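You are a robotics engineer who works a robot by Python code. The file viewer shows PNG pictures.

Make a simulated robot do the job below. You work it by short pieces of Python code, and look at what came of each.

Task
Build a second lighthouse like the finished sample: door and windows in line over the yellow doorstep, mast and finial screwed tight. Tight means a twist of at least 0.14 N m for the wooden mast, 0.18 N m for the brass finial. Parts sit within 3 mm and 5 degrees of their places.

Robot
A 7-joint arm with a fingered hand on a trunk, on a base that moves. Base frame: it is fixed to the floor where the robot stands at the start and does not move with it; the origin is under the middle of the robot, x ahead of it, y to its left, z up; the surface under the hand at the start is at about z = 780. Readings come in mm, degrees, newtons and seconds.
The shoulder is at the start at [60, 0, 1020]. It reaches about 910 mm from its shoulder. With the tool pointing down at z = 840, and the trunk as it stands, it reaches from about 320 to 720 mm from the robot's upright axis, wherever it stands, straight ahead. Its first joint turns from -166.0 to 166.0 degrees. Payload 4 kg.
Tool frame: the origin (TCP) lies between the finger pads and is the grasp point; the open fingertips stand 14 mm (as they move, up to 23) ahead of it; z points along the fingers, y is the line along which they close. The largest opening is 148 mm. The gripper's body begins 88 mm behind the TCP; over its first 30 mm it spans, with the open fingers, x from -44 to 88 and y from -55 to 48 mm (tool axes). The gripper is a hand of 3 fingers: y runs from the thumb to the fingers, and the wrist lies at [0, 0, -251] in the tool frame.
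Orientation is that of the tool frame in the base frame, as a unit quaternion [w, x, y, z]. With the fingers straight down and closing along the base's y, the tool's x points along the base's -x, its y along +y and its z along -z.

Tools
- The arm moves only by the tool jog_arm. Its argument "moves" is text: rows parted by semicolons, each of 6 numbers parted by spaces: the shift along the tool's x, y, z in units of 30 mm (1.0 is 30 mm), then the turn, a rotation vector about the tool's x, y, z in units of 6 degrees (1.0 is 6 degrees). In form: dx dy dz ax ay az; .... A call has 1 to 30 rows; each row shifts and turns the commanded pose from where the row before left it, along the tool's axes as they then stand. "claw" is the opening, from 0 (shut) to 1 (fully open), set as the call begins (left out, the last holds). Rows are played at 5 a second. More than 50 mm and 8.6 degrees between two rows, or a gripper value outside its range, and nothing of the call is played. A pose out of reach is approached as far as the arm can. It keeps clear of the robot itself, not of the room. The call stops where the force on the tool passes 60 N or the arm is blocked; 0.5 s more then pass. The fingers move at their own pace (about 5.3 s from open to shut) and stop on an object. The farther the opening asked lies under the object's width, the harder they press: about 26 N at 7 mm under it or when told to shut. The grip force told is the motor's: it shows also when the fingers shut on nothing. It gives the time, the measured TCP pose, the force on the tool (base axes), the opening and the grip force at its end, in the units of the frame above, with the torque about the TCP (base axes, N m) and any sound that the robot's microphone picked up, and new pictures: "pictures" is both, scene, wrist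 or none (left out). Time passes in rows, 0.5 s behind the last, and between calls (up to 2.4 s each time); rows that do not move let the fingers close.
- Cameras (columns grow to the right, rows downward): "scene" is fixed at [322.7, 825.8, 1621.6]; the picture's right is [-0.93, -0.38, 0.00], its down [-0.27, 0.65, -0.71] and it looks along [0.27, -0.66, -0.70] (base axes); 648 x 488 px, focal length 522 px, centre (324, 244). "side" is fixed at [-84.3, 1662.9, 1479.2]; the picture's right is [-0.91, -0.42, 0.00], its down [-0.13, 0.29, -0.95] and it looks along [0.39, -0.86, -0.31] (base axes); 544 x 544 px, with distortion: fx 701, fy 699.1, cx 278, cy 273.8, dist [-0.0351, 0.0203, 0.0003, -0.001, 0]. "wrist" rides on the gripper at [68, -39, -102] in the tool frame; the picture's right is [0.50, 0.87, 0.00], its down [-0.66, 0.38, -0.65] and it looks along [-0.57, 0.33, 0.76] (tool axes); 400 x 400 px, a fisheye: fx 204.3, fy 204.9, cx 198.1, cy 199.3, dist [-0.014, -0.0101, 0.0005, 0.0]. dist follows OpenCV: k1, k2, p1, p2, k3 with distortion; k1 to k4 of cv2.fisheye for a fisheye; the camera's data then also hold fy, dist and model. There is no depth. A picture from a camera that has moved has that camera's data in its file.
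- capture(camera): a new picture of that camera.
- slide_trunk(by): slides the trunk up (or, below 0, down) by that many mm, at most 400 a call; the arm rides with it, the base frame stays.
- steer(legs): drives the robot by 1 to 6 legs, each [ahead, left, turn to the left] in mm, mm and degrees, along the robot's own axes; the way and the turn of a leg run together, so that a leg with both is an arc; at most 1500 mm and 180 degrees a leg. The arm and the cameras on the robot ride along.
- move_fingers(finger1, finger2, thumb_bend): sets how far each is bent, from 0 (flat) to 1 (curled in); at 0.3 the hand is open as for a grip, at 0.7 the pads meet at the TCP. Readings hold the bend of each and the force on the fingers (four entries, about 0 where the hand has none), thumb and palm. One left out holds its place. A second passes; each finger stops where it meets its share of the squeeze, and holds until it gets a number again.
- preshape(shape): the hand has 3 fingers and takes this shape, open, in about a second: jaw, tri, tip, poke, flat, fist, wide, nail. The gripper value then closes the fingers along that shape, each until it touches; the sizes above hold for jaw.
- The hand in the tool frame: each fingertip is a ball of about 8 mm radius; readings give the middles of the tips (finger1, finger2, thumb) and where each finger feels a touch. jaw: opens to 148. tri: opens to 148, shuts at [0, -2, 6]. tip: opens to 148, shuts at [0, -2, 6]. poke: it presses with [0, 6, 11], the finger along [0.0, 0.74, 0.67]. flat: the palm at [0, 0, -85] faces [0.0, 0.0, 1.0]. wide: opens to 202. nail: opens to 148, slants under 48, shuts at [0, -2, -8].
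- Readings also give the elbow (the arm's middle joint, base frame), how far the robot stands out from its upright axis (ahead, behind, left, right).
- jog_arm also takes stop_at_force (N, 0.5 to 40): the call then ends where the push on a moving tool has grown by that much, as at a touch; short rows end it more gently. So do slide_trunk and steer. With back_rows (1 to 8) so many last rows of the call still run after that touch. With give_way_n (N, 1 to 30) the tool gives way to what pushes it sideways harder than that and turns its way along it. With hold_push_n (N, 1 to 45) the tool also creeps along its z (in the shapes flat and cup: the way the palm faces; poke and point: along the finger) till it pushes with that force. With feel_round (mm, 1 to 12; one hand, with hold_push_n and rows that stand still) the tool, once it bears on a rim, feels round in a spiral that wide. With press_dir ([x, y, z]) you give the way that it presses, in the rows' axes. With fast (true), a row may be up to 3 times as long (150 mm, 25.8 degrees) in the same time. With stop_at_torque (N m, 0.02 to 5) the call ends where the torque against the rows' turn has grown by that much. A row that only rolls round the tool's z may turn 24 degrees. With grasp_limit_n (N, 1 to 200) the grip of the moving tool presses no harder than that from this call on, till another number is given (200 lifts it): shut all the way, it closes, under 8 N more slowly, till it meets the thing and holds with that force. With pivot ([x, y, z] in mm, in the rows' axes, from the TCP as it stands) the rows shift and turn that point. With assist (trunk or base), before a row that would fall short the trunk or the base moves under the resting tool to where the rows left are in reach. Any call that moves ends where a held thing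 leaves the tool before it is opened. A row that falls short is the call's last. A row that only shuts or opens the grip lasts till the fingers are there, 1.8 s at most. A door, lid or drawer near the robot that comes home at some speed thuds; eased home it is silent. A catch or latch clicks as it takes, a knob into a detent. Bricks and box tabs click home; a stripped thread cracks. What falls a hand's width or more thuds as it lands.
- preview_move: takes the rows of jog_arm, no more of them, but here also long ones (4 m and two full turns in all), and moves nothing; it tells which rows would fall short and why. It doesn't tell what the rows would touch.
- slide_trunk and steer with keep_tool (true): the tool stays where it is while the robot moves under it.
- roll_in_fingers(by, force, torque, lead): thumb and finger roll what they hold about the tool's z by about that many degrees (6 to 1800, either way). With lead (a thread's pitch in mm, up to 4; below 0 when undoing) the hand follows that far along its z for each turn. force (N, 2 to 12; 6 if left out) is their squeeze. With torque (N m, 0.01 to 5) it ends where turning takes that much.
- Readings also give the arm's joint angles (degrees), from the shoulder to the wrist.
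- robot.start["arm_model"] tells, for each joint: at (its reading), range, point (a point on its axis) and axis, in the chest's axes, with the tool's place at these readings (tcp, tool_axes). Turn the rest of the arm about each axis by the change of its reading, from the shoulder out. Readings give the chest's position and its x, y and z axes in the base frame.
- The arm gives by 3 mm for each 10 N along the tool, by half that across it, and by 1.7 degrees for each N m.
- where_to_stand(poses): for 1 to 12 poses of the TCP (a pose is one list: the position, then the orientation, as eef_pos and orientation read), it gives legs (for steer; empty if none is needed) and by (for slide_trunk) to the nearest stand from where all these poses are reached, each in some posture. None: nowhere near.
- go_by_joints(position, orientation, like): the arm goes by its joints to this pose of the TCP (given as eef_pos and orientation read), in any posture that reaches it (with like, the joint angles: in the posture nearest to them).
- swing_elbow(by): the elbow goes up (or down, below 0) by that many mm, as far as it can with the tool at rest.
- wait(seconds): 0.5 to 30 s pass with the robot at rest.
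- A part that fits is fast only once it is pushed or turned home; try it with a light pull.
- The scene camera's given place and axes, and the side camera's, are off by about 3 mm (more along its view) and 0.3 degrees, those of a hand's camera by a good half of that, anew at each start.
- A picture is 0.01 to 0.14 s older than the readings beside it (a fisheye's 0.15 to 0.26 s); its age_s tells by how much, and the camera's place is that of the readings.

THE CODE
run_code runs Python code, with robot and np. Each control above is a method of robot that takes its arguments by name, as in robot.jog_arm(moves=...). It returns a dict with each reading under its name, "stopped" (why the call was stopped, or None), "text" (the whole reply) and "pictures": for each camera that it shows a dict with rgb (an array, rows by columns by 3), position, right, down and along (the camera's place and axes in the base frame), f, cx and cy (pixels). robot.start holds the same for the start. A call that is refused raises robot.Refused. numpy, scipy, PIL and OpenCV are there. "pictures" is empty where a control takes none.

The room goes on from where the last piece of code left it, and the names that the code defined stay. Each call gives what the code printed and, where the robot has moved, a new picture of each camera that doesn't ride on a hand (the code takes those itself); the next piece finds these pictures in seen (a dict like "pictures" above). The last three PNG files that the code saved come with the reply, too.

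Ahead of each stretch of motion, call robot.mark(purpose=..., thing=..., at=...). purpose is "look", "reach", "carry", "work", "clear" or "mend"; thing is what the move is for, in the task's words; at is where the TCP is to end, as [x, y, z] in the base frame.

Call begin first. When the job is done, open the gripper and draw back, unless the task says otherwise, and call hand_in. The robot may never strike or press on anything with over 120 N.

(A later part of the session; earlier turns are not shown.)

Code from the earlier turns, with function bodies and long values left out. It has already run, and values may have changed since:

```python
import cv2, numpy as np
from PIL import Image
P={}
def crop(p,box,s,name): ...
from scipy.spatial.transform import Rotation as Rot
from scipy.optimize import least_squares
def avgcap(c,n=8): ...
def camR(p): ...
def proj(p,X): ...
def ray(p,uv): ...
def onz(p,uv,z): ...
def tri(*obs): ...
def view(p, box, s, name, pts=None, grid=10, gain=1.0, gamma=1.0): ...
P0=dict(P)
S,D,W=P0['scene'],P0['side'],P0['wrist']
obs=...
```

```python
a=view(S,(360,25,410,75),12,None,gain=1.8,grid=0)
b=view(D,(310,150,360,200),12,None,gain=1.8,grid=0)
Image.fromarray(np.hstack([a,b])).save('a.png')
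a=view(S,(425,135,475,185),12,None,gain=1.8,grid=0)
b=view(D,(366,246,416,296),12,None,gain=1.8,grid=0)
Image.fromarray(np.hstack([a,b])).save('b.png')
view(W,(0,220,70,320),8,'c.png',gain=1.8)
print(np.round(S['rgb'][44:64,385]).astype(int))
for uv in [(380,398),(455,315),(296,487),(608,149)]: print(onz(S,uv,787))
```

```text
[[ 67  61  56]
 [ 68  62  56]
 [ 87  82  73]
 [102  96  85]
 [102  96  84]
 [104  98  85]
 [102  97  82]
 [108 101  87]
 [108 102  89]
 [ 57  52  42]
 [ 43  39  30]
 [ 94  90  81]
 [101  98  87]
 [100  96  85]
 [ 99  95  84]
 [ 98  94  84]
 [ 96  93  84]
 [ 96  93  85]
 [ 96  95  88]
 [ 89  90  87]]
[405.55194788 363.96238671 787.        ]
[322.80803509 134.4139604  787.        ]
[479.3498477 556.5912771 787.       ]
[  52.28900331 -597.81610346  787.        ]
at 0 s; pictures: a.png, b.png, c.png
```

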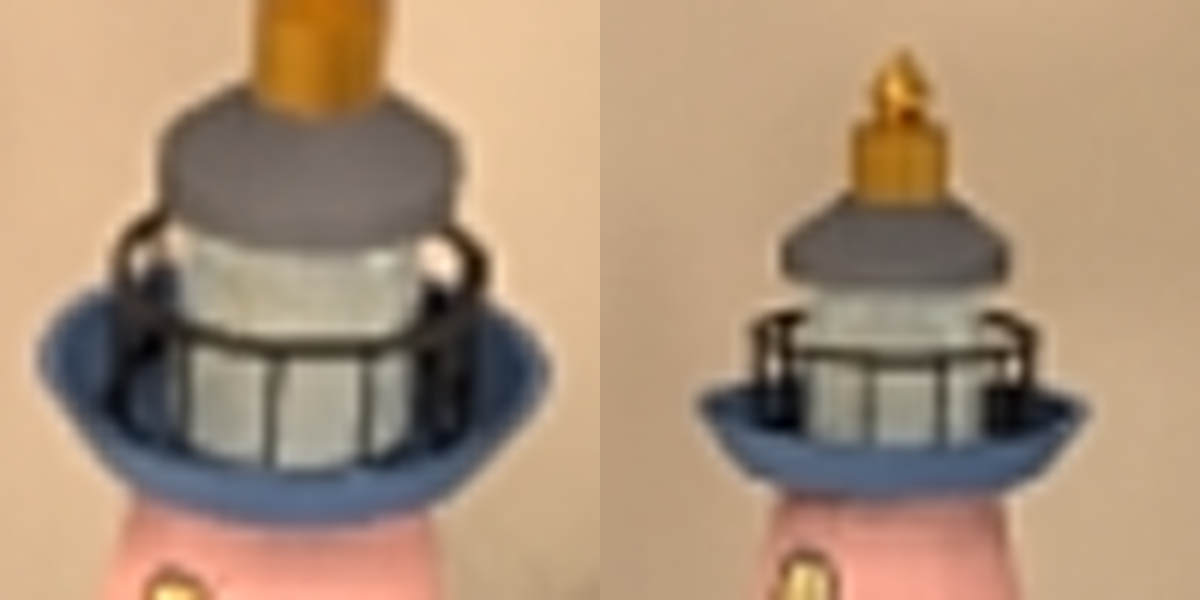

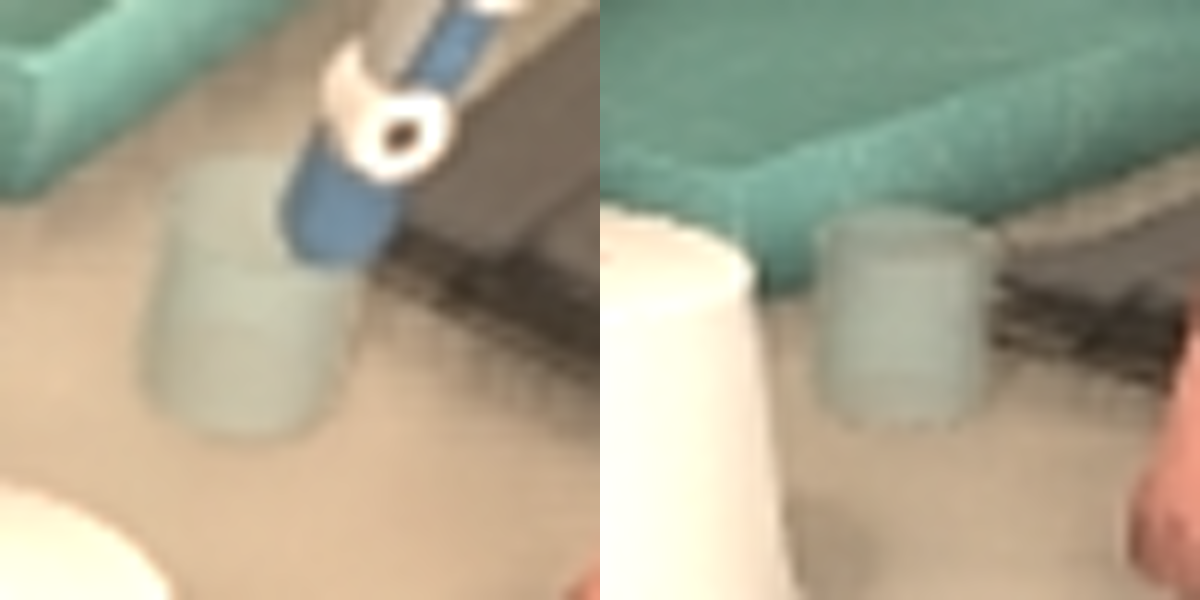

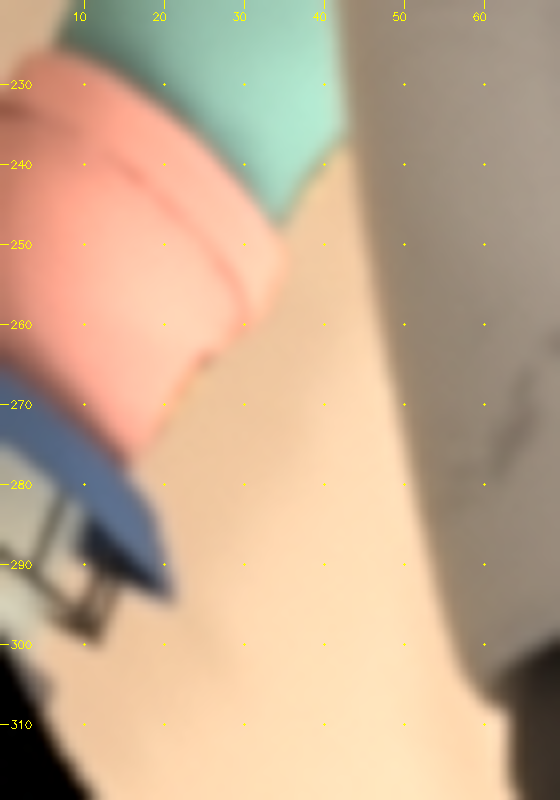

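```python
from scipy.ndimage import map_coordinates, gaussian_filter
def frame_from_axis(a):
    a=np.array(a,float); a/=np.linalg.norm(a)
    e=np.array([1,0,0.]) if abs(a[2])>0.5 else np.array([0,0,1.])
    u=e-a*(e@a); u/=np.linalg.norm(u); return np.stack([u,np.cross(a,u),a],1)
def surf(c,prof,ids,axis=(0,0,1)):
    prof=np.array(prof,float); t=ids[:,0]; ph=ids[:,1]
    r=np.interp(t,np.arange(len(prof)),prof[:,0]); z=np.interp(t,np.arange(len(prof)),prof[:,1])
    return np.array(c,float)+np.stack([r*np.cos(ph),r*np.sin(ph),z],1)@frame_from_axis(axis).T
def silh(p,c,prof,axis=(0,0,1),n=48,step=4.):
    prof=np.array(prof,float); F=frame_from_axis(axis); cam=F.T@(p['position']-np.array(c,float))
    ph=np.linspace(0,2*np.pi,n,endpoint=False); ids=[];tg=[]
    for i in range(len(prof)):
        if prof[i,0]>0.5:
            ids+= [(i,a) for a in ph]; tg+=[(0,1e-3)]*n
    for i in range(len(prof)-1):
        dr,dz=prof[i+1]-prof[i]
        if abs(dz)<1e-3: continue
        q=(prof[i,0]+dr/dz*(cam[2]-prof[i,1]))/np.hypot(*cam[:2])
        if abs(q)<1:
            m=max(1,int(np.hypot(dr,dz)/step))
            for t in (np.arange(m)+.5)/m:
                for s in(1,-1): ids.append((i+t,np.arctan2(cam[1],cam[0])+s*np.arccos(q))); tg.append((1e-3,0))
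    ids=np.array(ids);tg=np.array(tg)
    uv=proj(p,surf(c,prof,ids,axis)); d=proj(p,surf(c,prof,ids+tg,axis))-uv
    nr=np.stack([d[:,1],-d[:,0]],1); nr/=np.linalg.norm(nr,axis=1)[:,None]+1e-12
    polys=[]; ph2=np.linspace(0,2*np.pi,96,endpoint=False)
    for i in range(len(prof)-1):
        m=max(1,int(abs(prof[i+1,1]-prof[i,1])/12))
        for j in range(m):
            I=np.array([(i+(j+k)/m,a) for k in(0,1) for a in ph2])
            polys.append(cv2.convexHull(proj(p,surf(c,prof,I,axis)).astype(np.float32)))
    ins=lambda q:any(cv2.pointPolygonTest(g,(float(q[0]),float(q[1])),False)>=0 for g in polys)
    keep=[]
    for k in range(len(ids)):
        a,b=ins(uv[k]+.15*nr[k]),ins(uv[k]-.15*nr[k])
        if a!=b:
            keep.append(k)
            if a: nr[k]*=-1
    return ids[keep],uv[keep],nr[keep]
def edges(p,uv,nr,w=2.0,thr=3):
    if 'g' not in p: p['g']=gaussian_filter(np.asarray(p['rgb'],float),(0.5,0.5,0))
    s=np.arange(-w-.5,w+.51,0.125)
    q=uv[:,None,:]+s[None,:,None]*nr[:,None,:]
    v=np.stack([map_coordinates(p['g'][:,:,k],[q[...,1],q[...,0]],order=3,prefilter=False,mode='nearest') for k in range(3)],-1)
    dv=v[:,8:]-v[:,:-8]; m=dv.mean(-1,keepdims=True); dv=(dv-m)*2+m
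    g=np.linalg.norm(dv,axis=-1)/np.sqrt(3); ss=s[4:-4]; k=g.argmax(1)
    ok=(k>0)&(k<len(ss)-1)&(g.max(1)>thr)
    return uv+ss[k][:,None]*nr,ok
def adj(p,x):
    q=dict(p); R=Rot.from_rotvec(np.radians(x[3:6])).as_matrix()@camR(p)
    q['position']=p['position']+camR(p).T@np.array(x[:3]); q['right'],q['down'],q['along']=R
    return q
ZT=787.
def potprof(a): return [(a[0],0),(a[0],a[1]),(a[2],a[1]+.01),(a[3],a[4])]
M={ # x,y,shape params
'white':([468.8,-108.3,51,16,47,36,103],potprof),
'teal':([608.3,456,45,14,41,30,84],potprof),
'pink':([328,-259,38,12,34,25,73],potprof),
'base':([571.5,240.5,76,18],lambda a:[(a[0],0),(a[0],a[1])]),
'saucer':([831,431,36,48,15],lambda a:[(a[0],0),(a[1],a[2])]),
'bead':([748,332.7,13.5,23],lambda a:[(a[0]*.6,0),(a[0]*.93,a[1]*.2),(a[0],a[1]*.5),(a[0]*.93,a[1]*.8),(a[0]*.6,a[1])]),
'roof':([276.3,-107.5,28,8,10,25],lambda a:[(a[0],a[1]-4),(a[0],a[1]),(a[2],a[3])]),
'fin':([445.4,354.2,12,17],lambda a:[(a[0],0),(a[0],a[1])]),
'glass':([468,-350,20,42],lambda a:[(a[0],0),(a[0],a[1])]),
}
print(onz(S,(445,166),ZT),onz(D,(391,278.5),ZT),onz(W,(63,102),ZT))
M['glass'][0][:2]=list(onz(W,(63,102),ZT)[:2])
def allpts(p,M,zt):
    out=[]
    for k,(a,f) in M.items():
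        c=[a[0],a[1],zt]; ids,uv,nr=silh(p,c,f(a[2:])); out.append(surf(c,f(a[2:]),ids))
    return out
view(S,(100,135,530,440),3,'a.png',allpts(S,M,ZT),grid=0,gain=1.3)
view(D,(100,250,450,400),4,'b.png',allpts(D,M,ZT),grid=0,gain=1.3)
view(W,(20,20,320,320),4,'c.png',allpts(W,M,ZT),grid=0,gain=1.3)
```

```text
[ 453.47702866 -348.76108514  787.        ] [ 449.11258119 -344.47748107  787.        ] [ 442.58323539 -334.51072614  787.        ]
at 0 s; pictures: a.png, b.png, c.png
```

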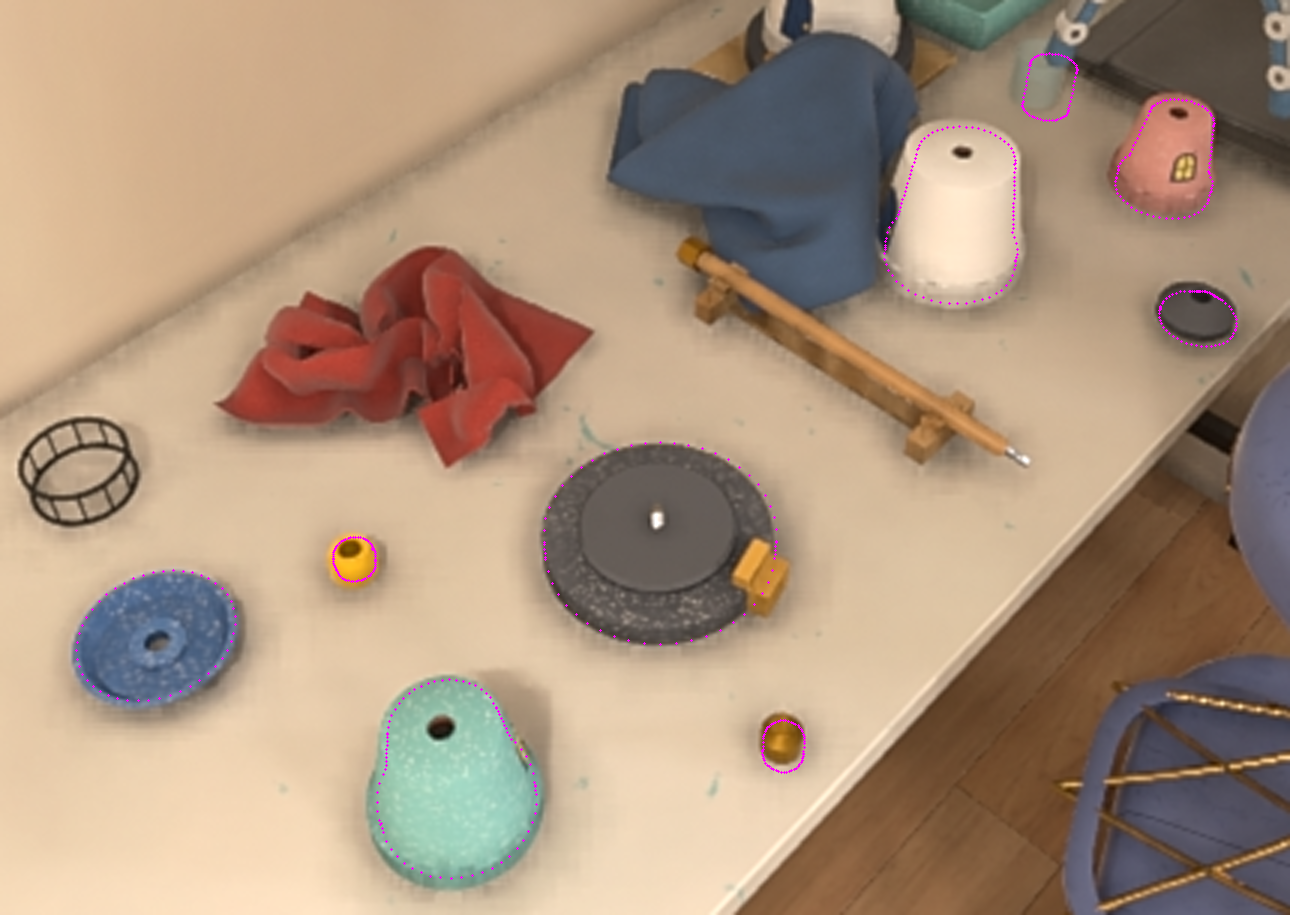

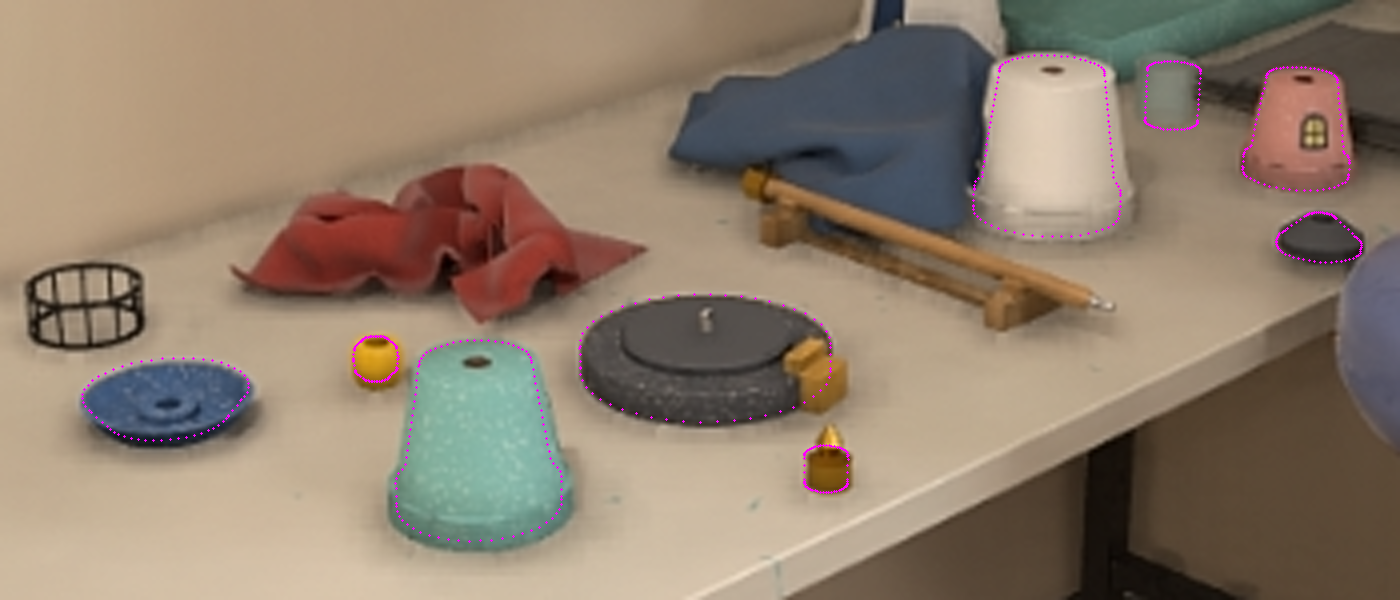

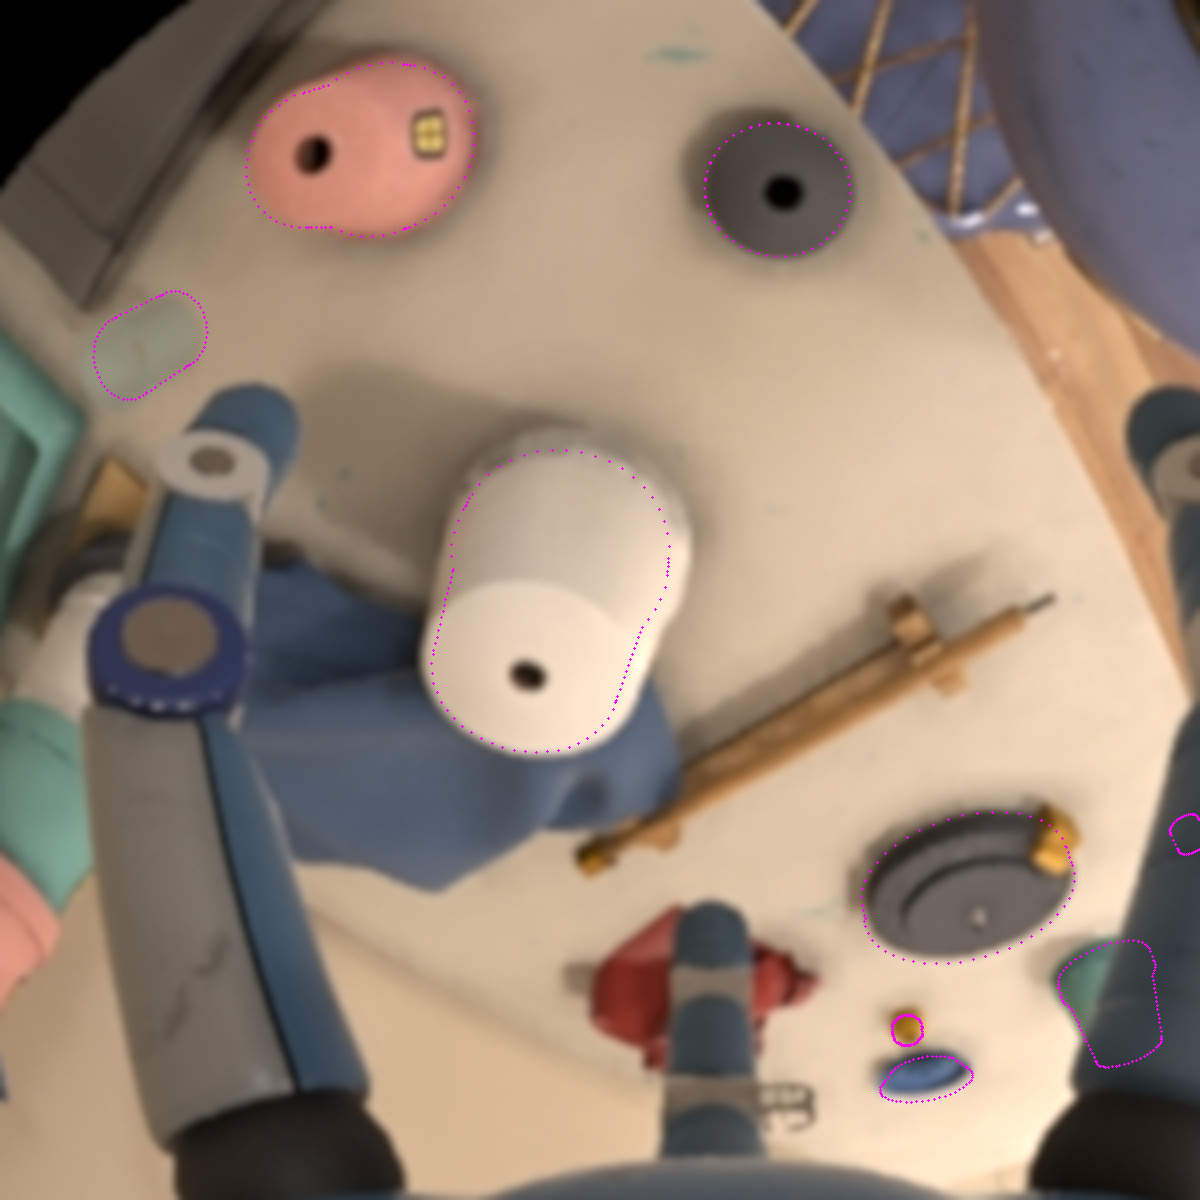

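```python
M['white'][0][2:]=[56,19,52,40,108]; M['teal'][0][2:]=[47,16,43,33,88]; M['pink'][0][2:]=[40,13,36,27,76]
M['glass'][0][:]=[449,-345,21,45]; M['bead'][0][2:]=[14.5,26]; M['saucer'][0][2:]=[38,49,17]
zt=783.; CC={'S':np.zeros(6),'D':np.zeros(6),'W':np.zeros(6)}; cams={'S':S,'D':D,'W':W}
vis={'white':'SDW','teal':'SD','pink':'SDW','base':'SDW','saucer':'SDW','bead':'SDW','roof':'SDW','fin':'SD','glass':'SDW'}
nm=lambda p:'S' if p is S else 'D' if p is D else 'W'
free={k:tri(*obs[k])[0] for k in['masttip','mastsh','mastfer','sampletip','pinkwin']}
keys=list(M); fk=list(free)
def pack(): return np.r_[zt,CC['S'],CC['D'],CC['W'],np.concatenate([M[k][0] for k in keys]),np.concatenate([free[k] for k in fk])]
def unpack(x):
    z=x[0]; C={'S':x[1:7],'D':x[7:13],'W':x[13:19]}; i=19; A={}
    for k in keys: n=len(M[k][0]); A[k]=x[i:i+n]; i+=n
    F={k:x[i+3*j:i+3*j+3] for j,k in enumerate(fk)}
    return z,C,A,F
x=pack(); x00=x.copy()
for p in cams.values(): edges(p,np.zeros((1,2)),np.array([[1.,0]]))
for it,w in enumerate([2.5,2,1.5,1.2,1.2]):
    z,C,A,F=unpack(x); E=[]
    for k in keys:
        for c in vis[k]:
            p=adj(cams[c],C[c]); a=A[k]; ids,uv,nr=silh(p,[a[0],a[1],z],M[k][1](a[2:])); e,ok=edges(p,uv,nr,w,2)
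            E.append((k,c,ids[ok],e[ok],nr[ok]))
    def res(x):
        z,C,A,F=unpack(x); Q={c:adj(cams[c],C[c]) for c in C}; r=[]
        for k,c,ids,e,nr in E:
            a=A[k]; r.append(((proj(Q[c],surf([a[0],a[1],z],M[k][1](a[2:]),ids))-e)*nr).sum(1)/0.8)
        for k in fk:
            for p,uv in obs[k]: r.append((proj(Q[nm(p)],F[k])[0]-uv)/0.5)
        for k in['white','pink','teal','roof','bead']:
            for p,uv in obs[k]: r.append((proj(Q[nm(p)],[A[k][0],A[k][1],z+A[k][-1]])[0]-uv)/0.3)
        for c,s in(('S',1),('D',1),('W',.6)): r.append(C[c]/np.array([3,3,5,.3,.3,.3])/s)
        r.append((x[19:]-x00[19:])/8)
        return np.concatenate(r)
    sol=least_squares(res,x,loss='soft_l1',f_scale=0.7); x=sol.x; print(np.sqrt(np.mean(sol.fun**2)))
z,C,A,F=unpack(x); np.set_printoptions(precision=2,suppress=True,linewidth=150)
print(z,C); 
for k in A: print(k,A[k])
print(F)
M1={k:(A[k],M[k][1]) for k in keys}; Q={c:adj(cams[c],C[c]) for c in C}
view(Q['S'],(100,135,530,440),3,'a.png',allpts(Q['S'],M1,z),grid=0,gain=1.3)
view(Q['D'],(100,250,450,400),4,'b.png',allpts(Q['D'],M1,z),grid=0,gain=1.3)
view(Q['W'],(20,20,320,320),4,'c.png',allpts(Q['W'],M1,z),grid=0,gain=1.3)
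```

```text
0.8454217014607623
0.5990478906096356
0.45604707216938767
0.40598838885623306
0.4081666552259395
783.4481763173295 {'S': array([ 4.05,  1.56,  0.24,  0.05,  0.14, -0.35]), 'D': array([-4.61, -0.68,  1.62,  0.05, -0.1 , -0.08]), 'W': array([-0.74,  0.04, -2.97,  0.23, -0.05,  0.29])}
white [ 468.94 -107.34   56.76   25.41   54.92   42.3   104.78]
teal [608.15 458.27  50.24  16.69  47.36  32.52  87.32]
pink [ 328.11 -261.84   40.25   10.41   39.39   26.75   72.26]
base [571.45 243.66  75.11  20.65]
saucer [831.09 432.3   38.44  49.82  14.8 ]
bead [747.22 335.27  15.08  26.1 ]
roof [ 276.17 -107.46   29.34   10.34   15.52   24.98]
fin [447.16 350.54  12.4   15.76]
glass [ 452.33 -344.51   22.41   44.87]
{'masttip': array([359.16, 102.64, 811.24]), 'mastsh': array([376.77,  96.02, 810.88]), 'mastfer': array([645.4 ,  -8.27, 811.76]), 'sampletip': array([ 635.18, -320.11, 1161.9 ]), 'pinkwin': array([ 312.16, -233.55,  826.01])}
at 0 s; pictures: a.png, b.png, c.png
```

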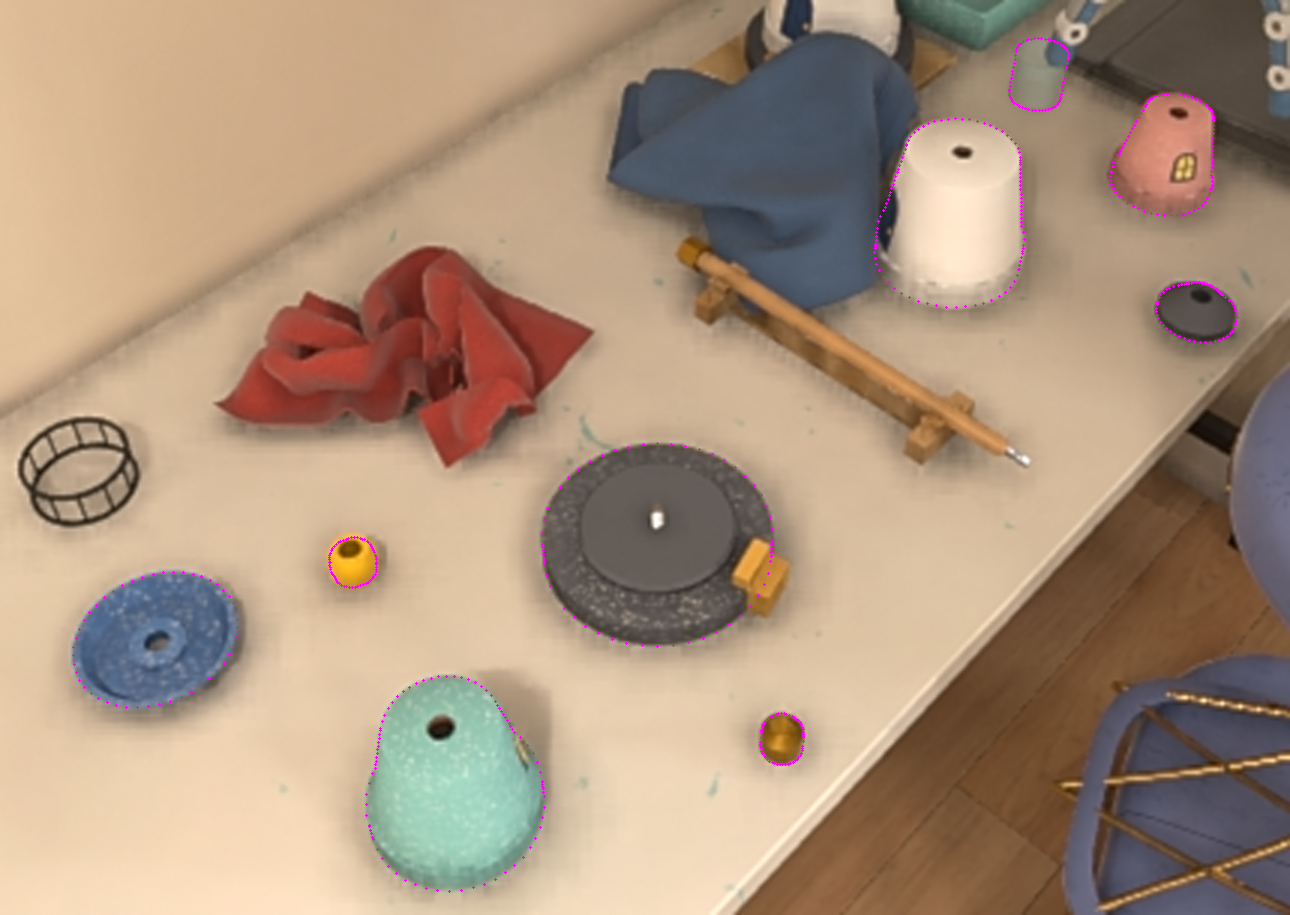

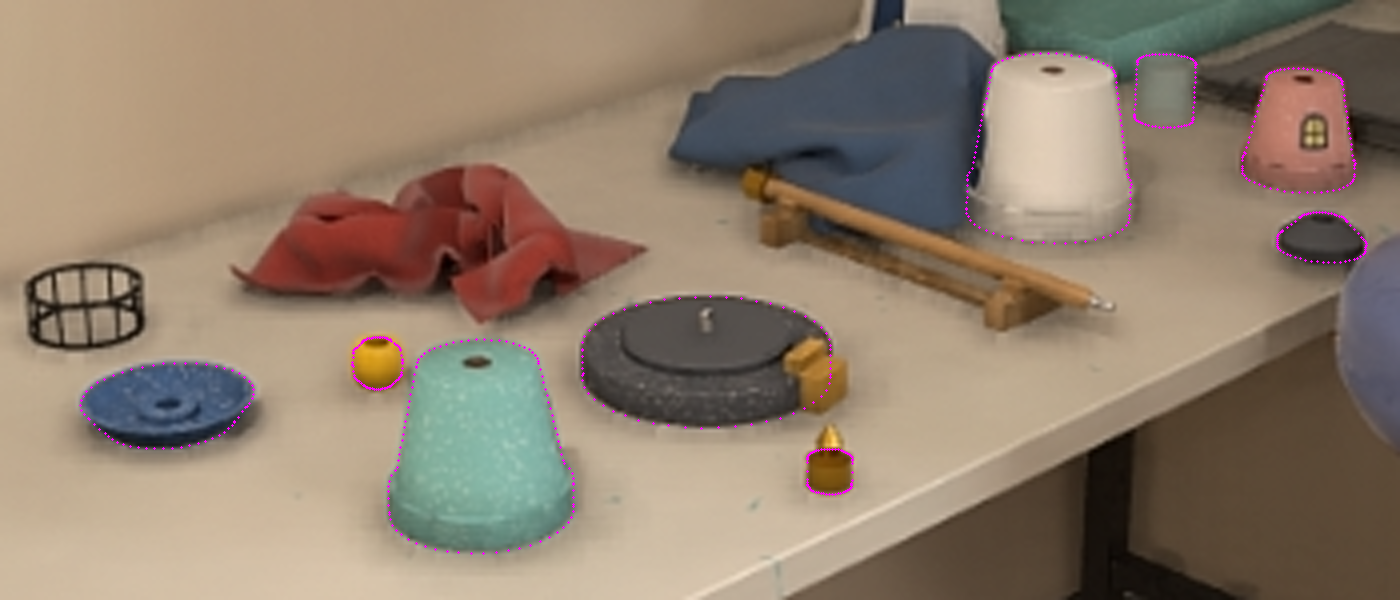

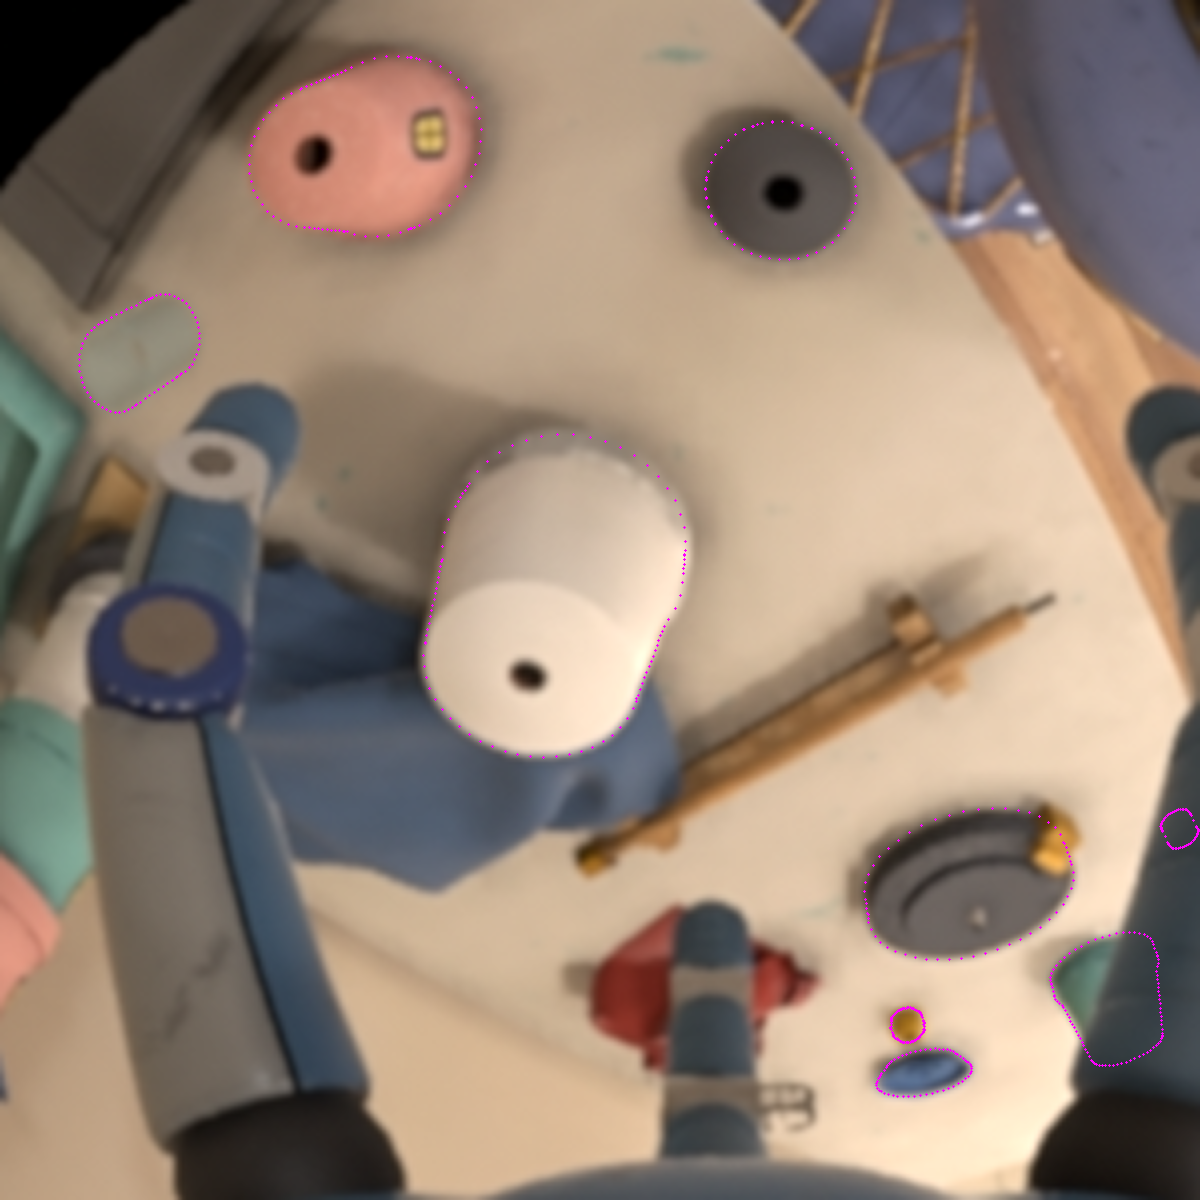

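```python
ZT=z; A0=dict(A); C0=dict(C)
def sample(p,X,gain=1.3):
    sh=X.shape[:-1]; uv=proj(p,X.reshape(-1,3))
    v=np.stack([map_coordinates(np.asarray(p['rgb'],float)[:,:,k],[uv[:,1],uv[:,0]],order=3,mode='constant') for k in range(3)],-1)
    return np.ascontiguousarray(np.clip(v*gain,0,255).reshape(*sh,3).astype(np.uint8))
def unwrap(p,c,prof,a0,a1,s=4,gain=1.3,dr=0.5):
    prof=np.array(prof); az=np.radians(np.arange(a0,a1,1/s)); zz=np.arange(prof[-1,1],0,-1/3)
    r=np.interp(zz,prof[:,1],prof[:,0])+dr
    X=np.array(c)+np.stack([r[:,None]*np.cos(az),r[:,None]*np.sin(az),zz[:,None]+0*az],-1)
    im=sample(p,X,gain)
    for a in range(a0,a1,10):
        cv2.line(im,(int((a-a0)*s),0),(int((a-a0)*s),14),(255,0,0),1); cv2.putText(im,str(a),(int((a-a0)*s)-10,26),0,.36,(255,0,0),1)
    return im
def ortho(p,c,half,s=5,u=(1,0,0),v=(0,1,0),gain=1.3,g=10,hv=None):
    hv=hv or half
    t=np.arange(-half,half,1/s); tv=np.arange(-hv,hv,1/s); X=np.array(c,float)+t[None,:,None]*np.array(u)-tv[:,None,None]*np.array(v)
    im=sample(p,X,gain)
    for a in range(-(half//g)*g,half,g):
        cv2.putText(im,str(a),(int((a+half)*s)-8,12),0,.33,(255,255,0),1)
        for b in range(-(hv//g)*g,hv,g): cv2.circle(im,(int((a+half)*s),int((hv-b)*s)),1,(255,0,255) if a==0 or b==0 else (255,255,0),-1)
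    for b in range(-(hv//g)*g,hv,g): cv2.putText(im,str(b),(0,int((hv-b)*s)+4),0,.33,(255,255,0),1)
    return im
def save(im,n): Image.fromarray(im).save(n)
def pad(ims,ax=0):
    o=1-ax; m=max(i.shape[o] for i in ims)
    return np.concatenate([np.pad(i,[(0,m-i.shape[0] if o==0 else 0),(0,m-i.shape[1] if o==1 else 0),(0,0)]) for i in ims],ax)
cen=lambda k:[A0[k][0],A0[k][1],ZT]
sc=F['sampletip']
save(pad([unwrap(Q['S'],cen('white'),potprof(A0['white'][2:]),-10,200),unwrap(Q['S'],cen('teal'),potprof(A0['teal'][2:]),60,270),unwrap(Q['W'],cen('pink'),potprof(A0['pink'][2:]),10,220),unwrap(Q['S'],[sc[0],sc[1],ZT+26],potprof(A0['white'][2:]),-10,200)]),'a.png')
save(pad([ortho(Q['S'],[571.45,243.66,ZT+29],100,3.5),ortho(Q['W'],[571.45,243.66,ZT+29],100,3.5)],1),'b.png')
d=sc-Q['D']['position']; d[2]=0; d/=np.linalg.norm(d)
save(ortho(Q['D'],[sc[0],sc[1],1000],80,3,u=(d[1],-d[0],0),v=(0,0,1),hv=180),'c.png')
```

```text
at 0 s; pictures: a.png, b.png, c.png
```

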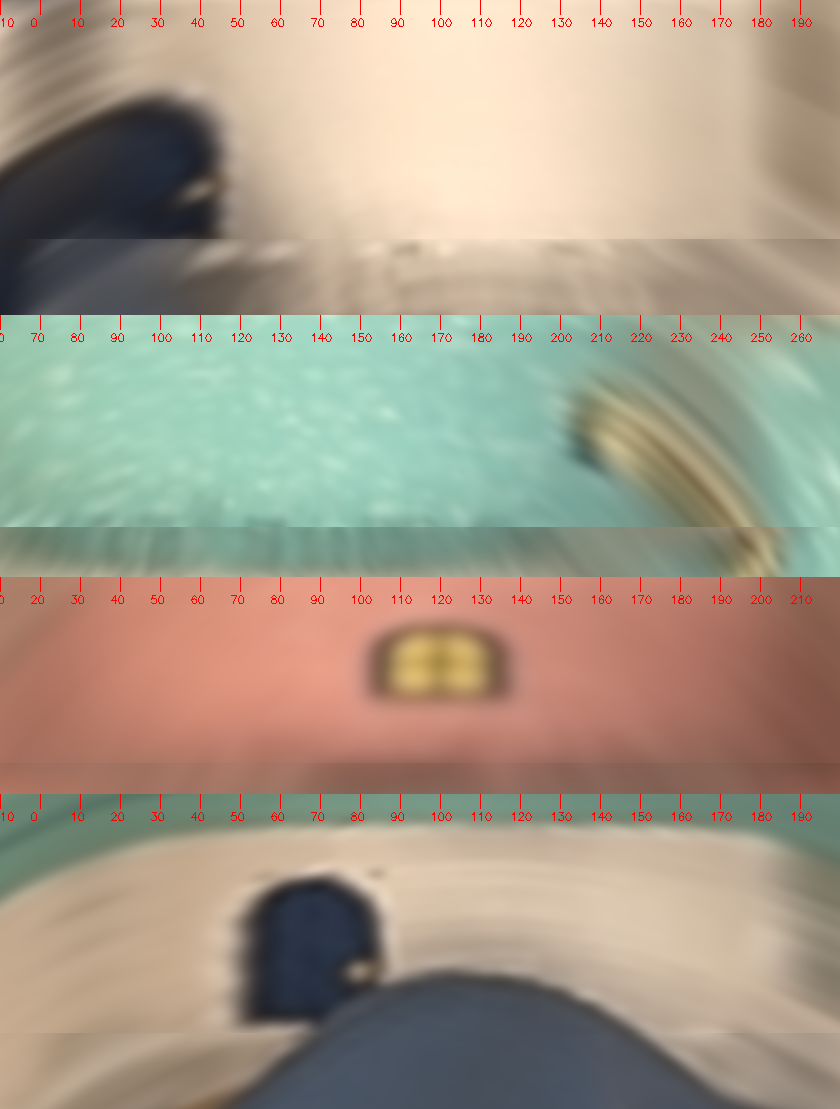

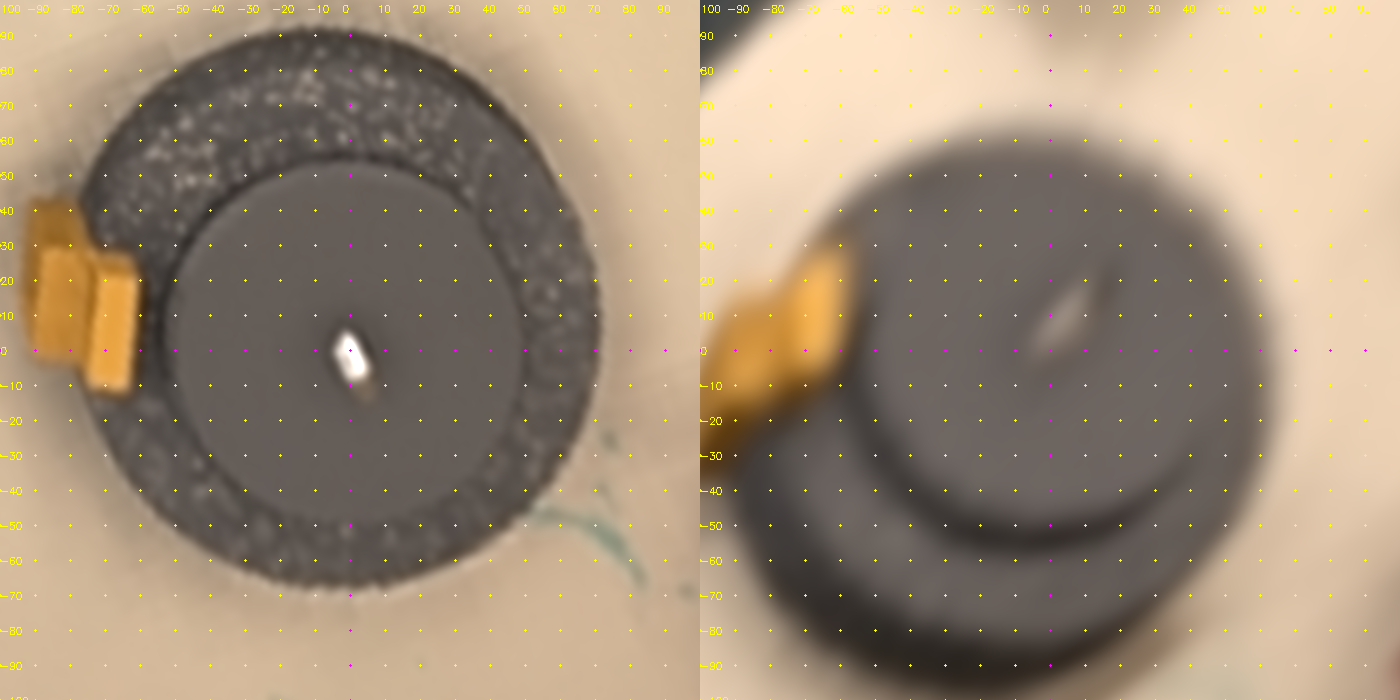

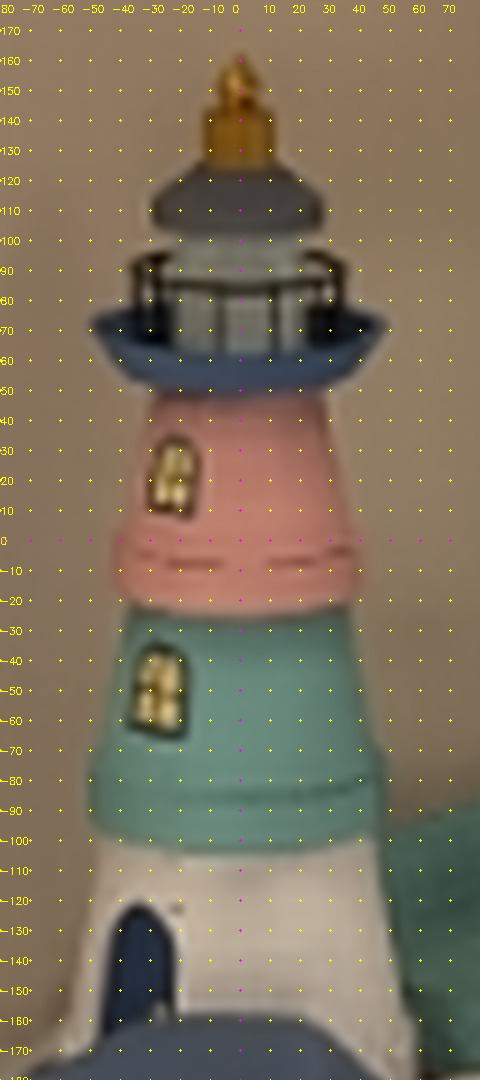

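```python
QS,QD,QW=Q['S'],Q['D'],Q['W']
e1,e2=onz(QS,(296,487),ZT),onz(QS,(455,315),ZT)
V=(e1-e2); V[2]=0; V/=np.linalg.norm(V); N=np.array([V[1],-V[0],0]); UP=np.array([0,0,1.])
print(N,V,np.degrees(np.arctan2(N[1],N[0])),e1@N)
uv=lambda X:np.array([np.array(X)[:2]@N[:2],np.array(X)[:2]@V[:2]])
print('rail',onz(QS,(127.8,296),ZT+1.5),onz(QD,(121,330.5),ZT+1.5),tri((QS,(124.2,287.3)),(QD,(120.5,321))))
print('disc',tri((QS,(511,293)),(QD,(434,335))))
md=F['mastfer']-F['masttip']; md[2]=0; md/=np.linalg.norm(md); mv=np.cross(UP,md); print(md)
mc=F['masttip']+md*160
save(pad([ortho(p,mc,175,4,u=md,v=mv,hv=40) for p in (QS,QW)]+[ortho(QD,mc,175,4,u=md,v=UP,hv=40)]),'a.png')
view(QS,(440,20,580,180),6,'b.png',gain=1.3)
ph=np.linspace(0,2*np.pi,100)
view(QD,(350,60,544,544),2,'c.png',[np.stack([200*np.cos(ph),200*np.sin(ph),800+0*ph],1)],gain=1.3,grid=20)
```

```text
[ 0.94 -0.35  0.  ] [0.35 0.94 0.  ] -20.576035554943253 252.8949231408712
rail [958.61 339.62 784.95] [960.6  336.78 784.95] (array([958.2, 339.4, 812.5]), [array([0.2, 0. ]), array([-0.1, -0. ])])
disc (array([228.6,  43.2, 788.1]), [array([-1.2,  0.3]), array([ 1. , -0.4])])
[ 0.93 -0.36  0.  ]
at 0 s; pictures: a.png, b.png, c.png
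```

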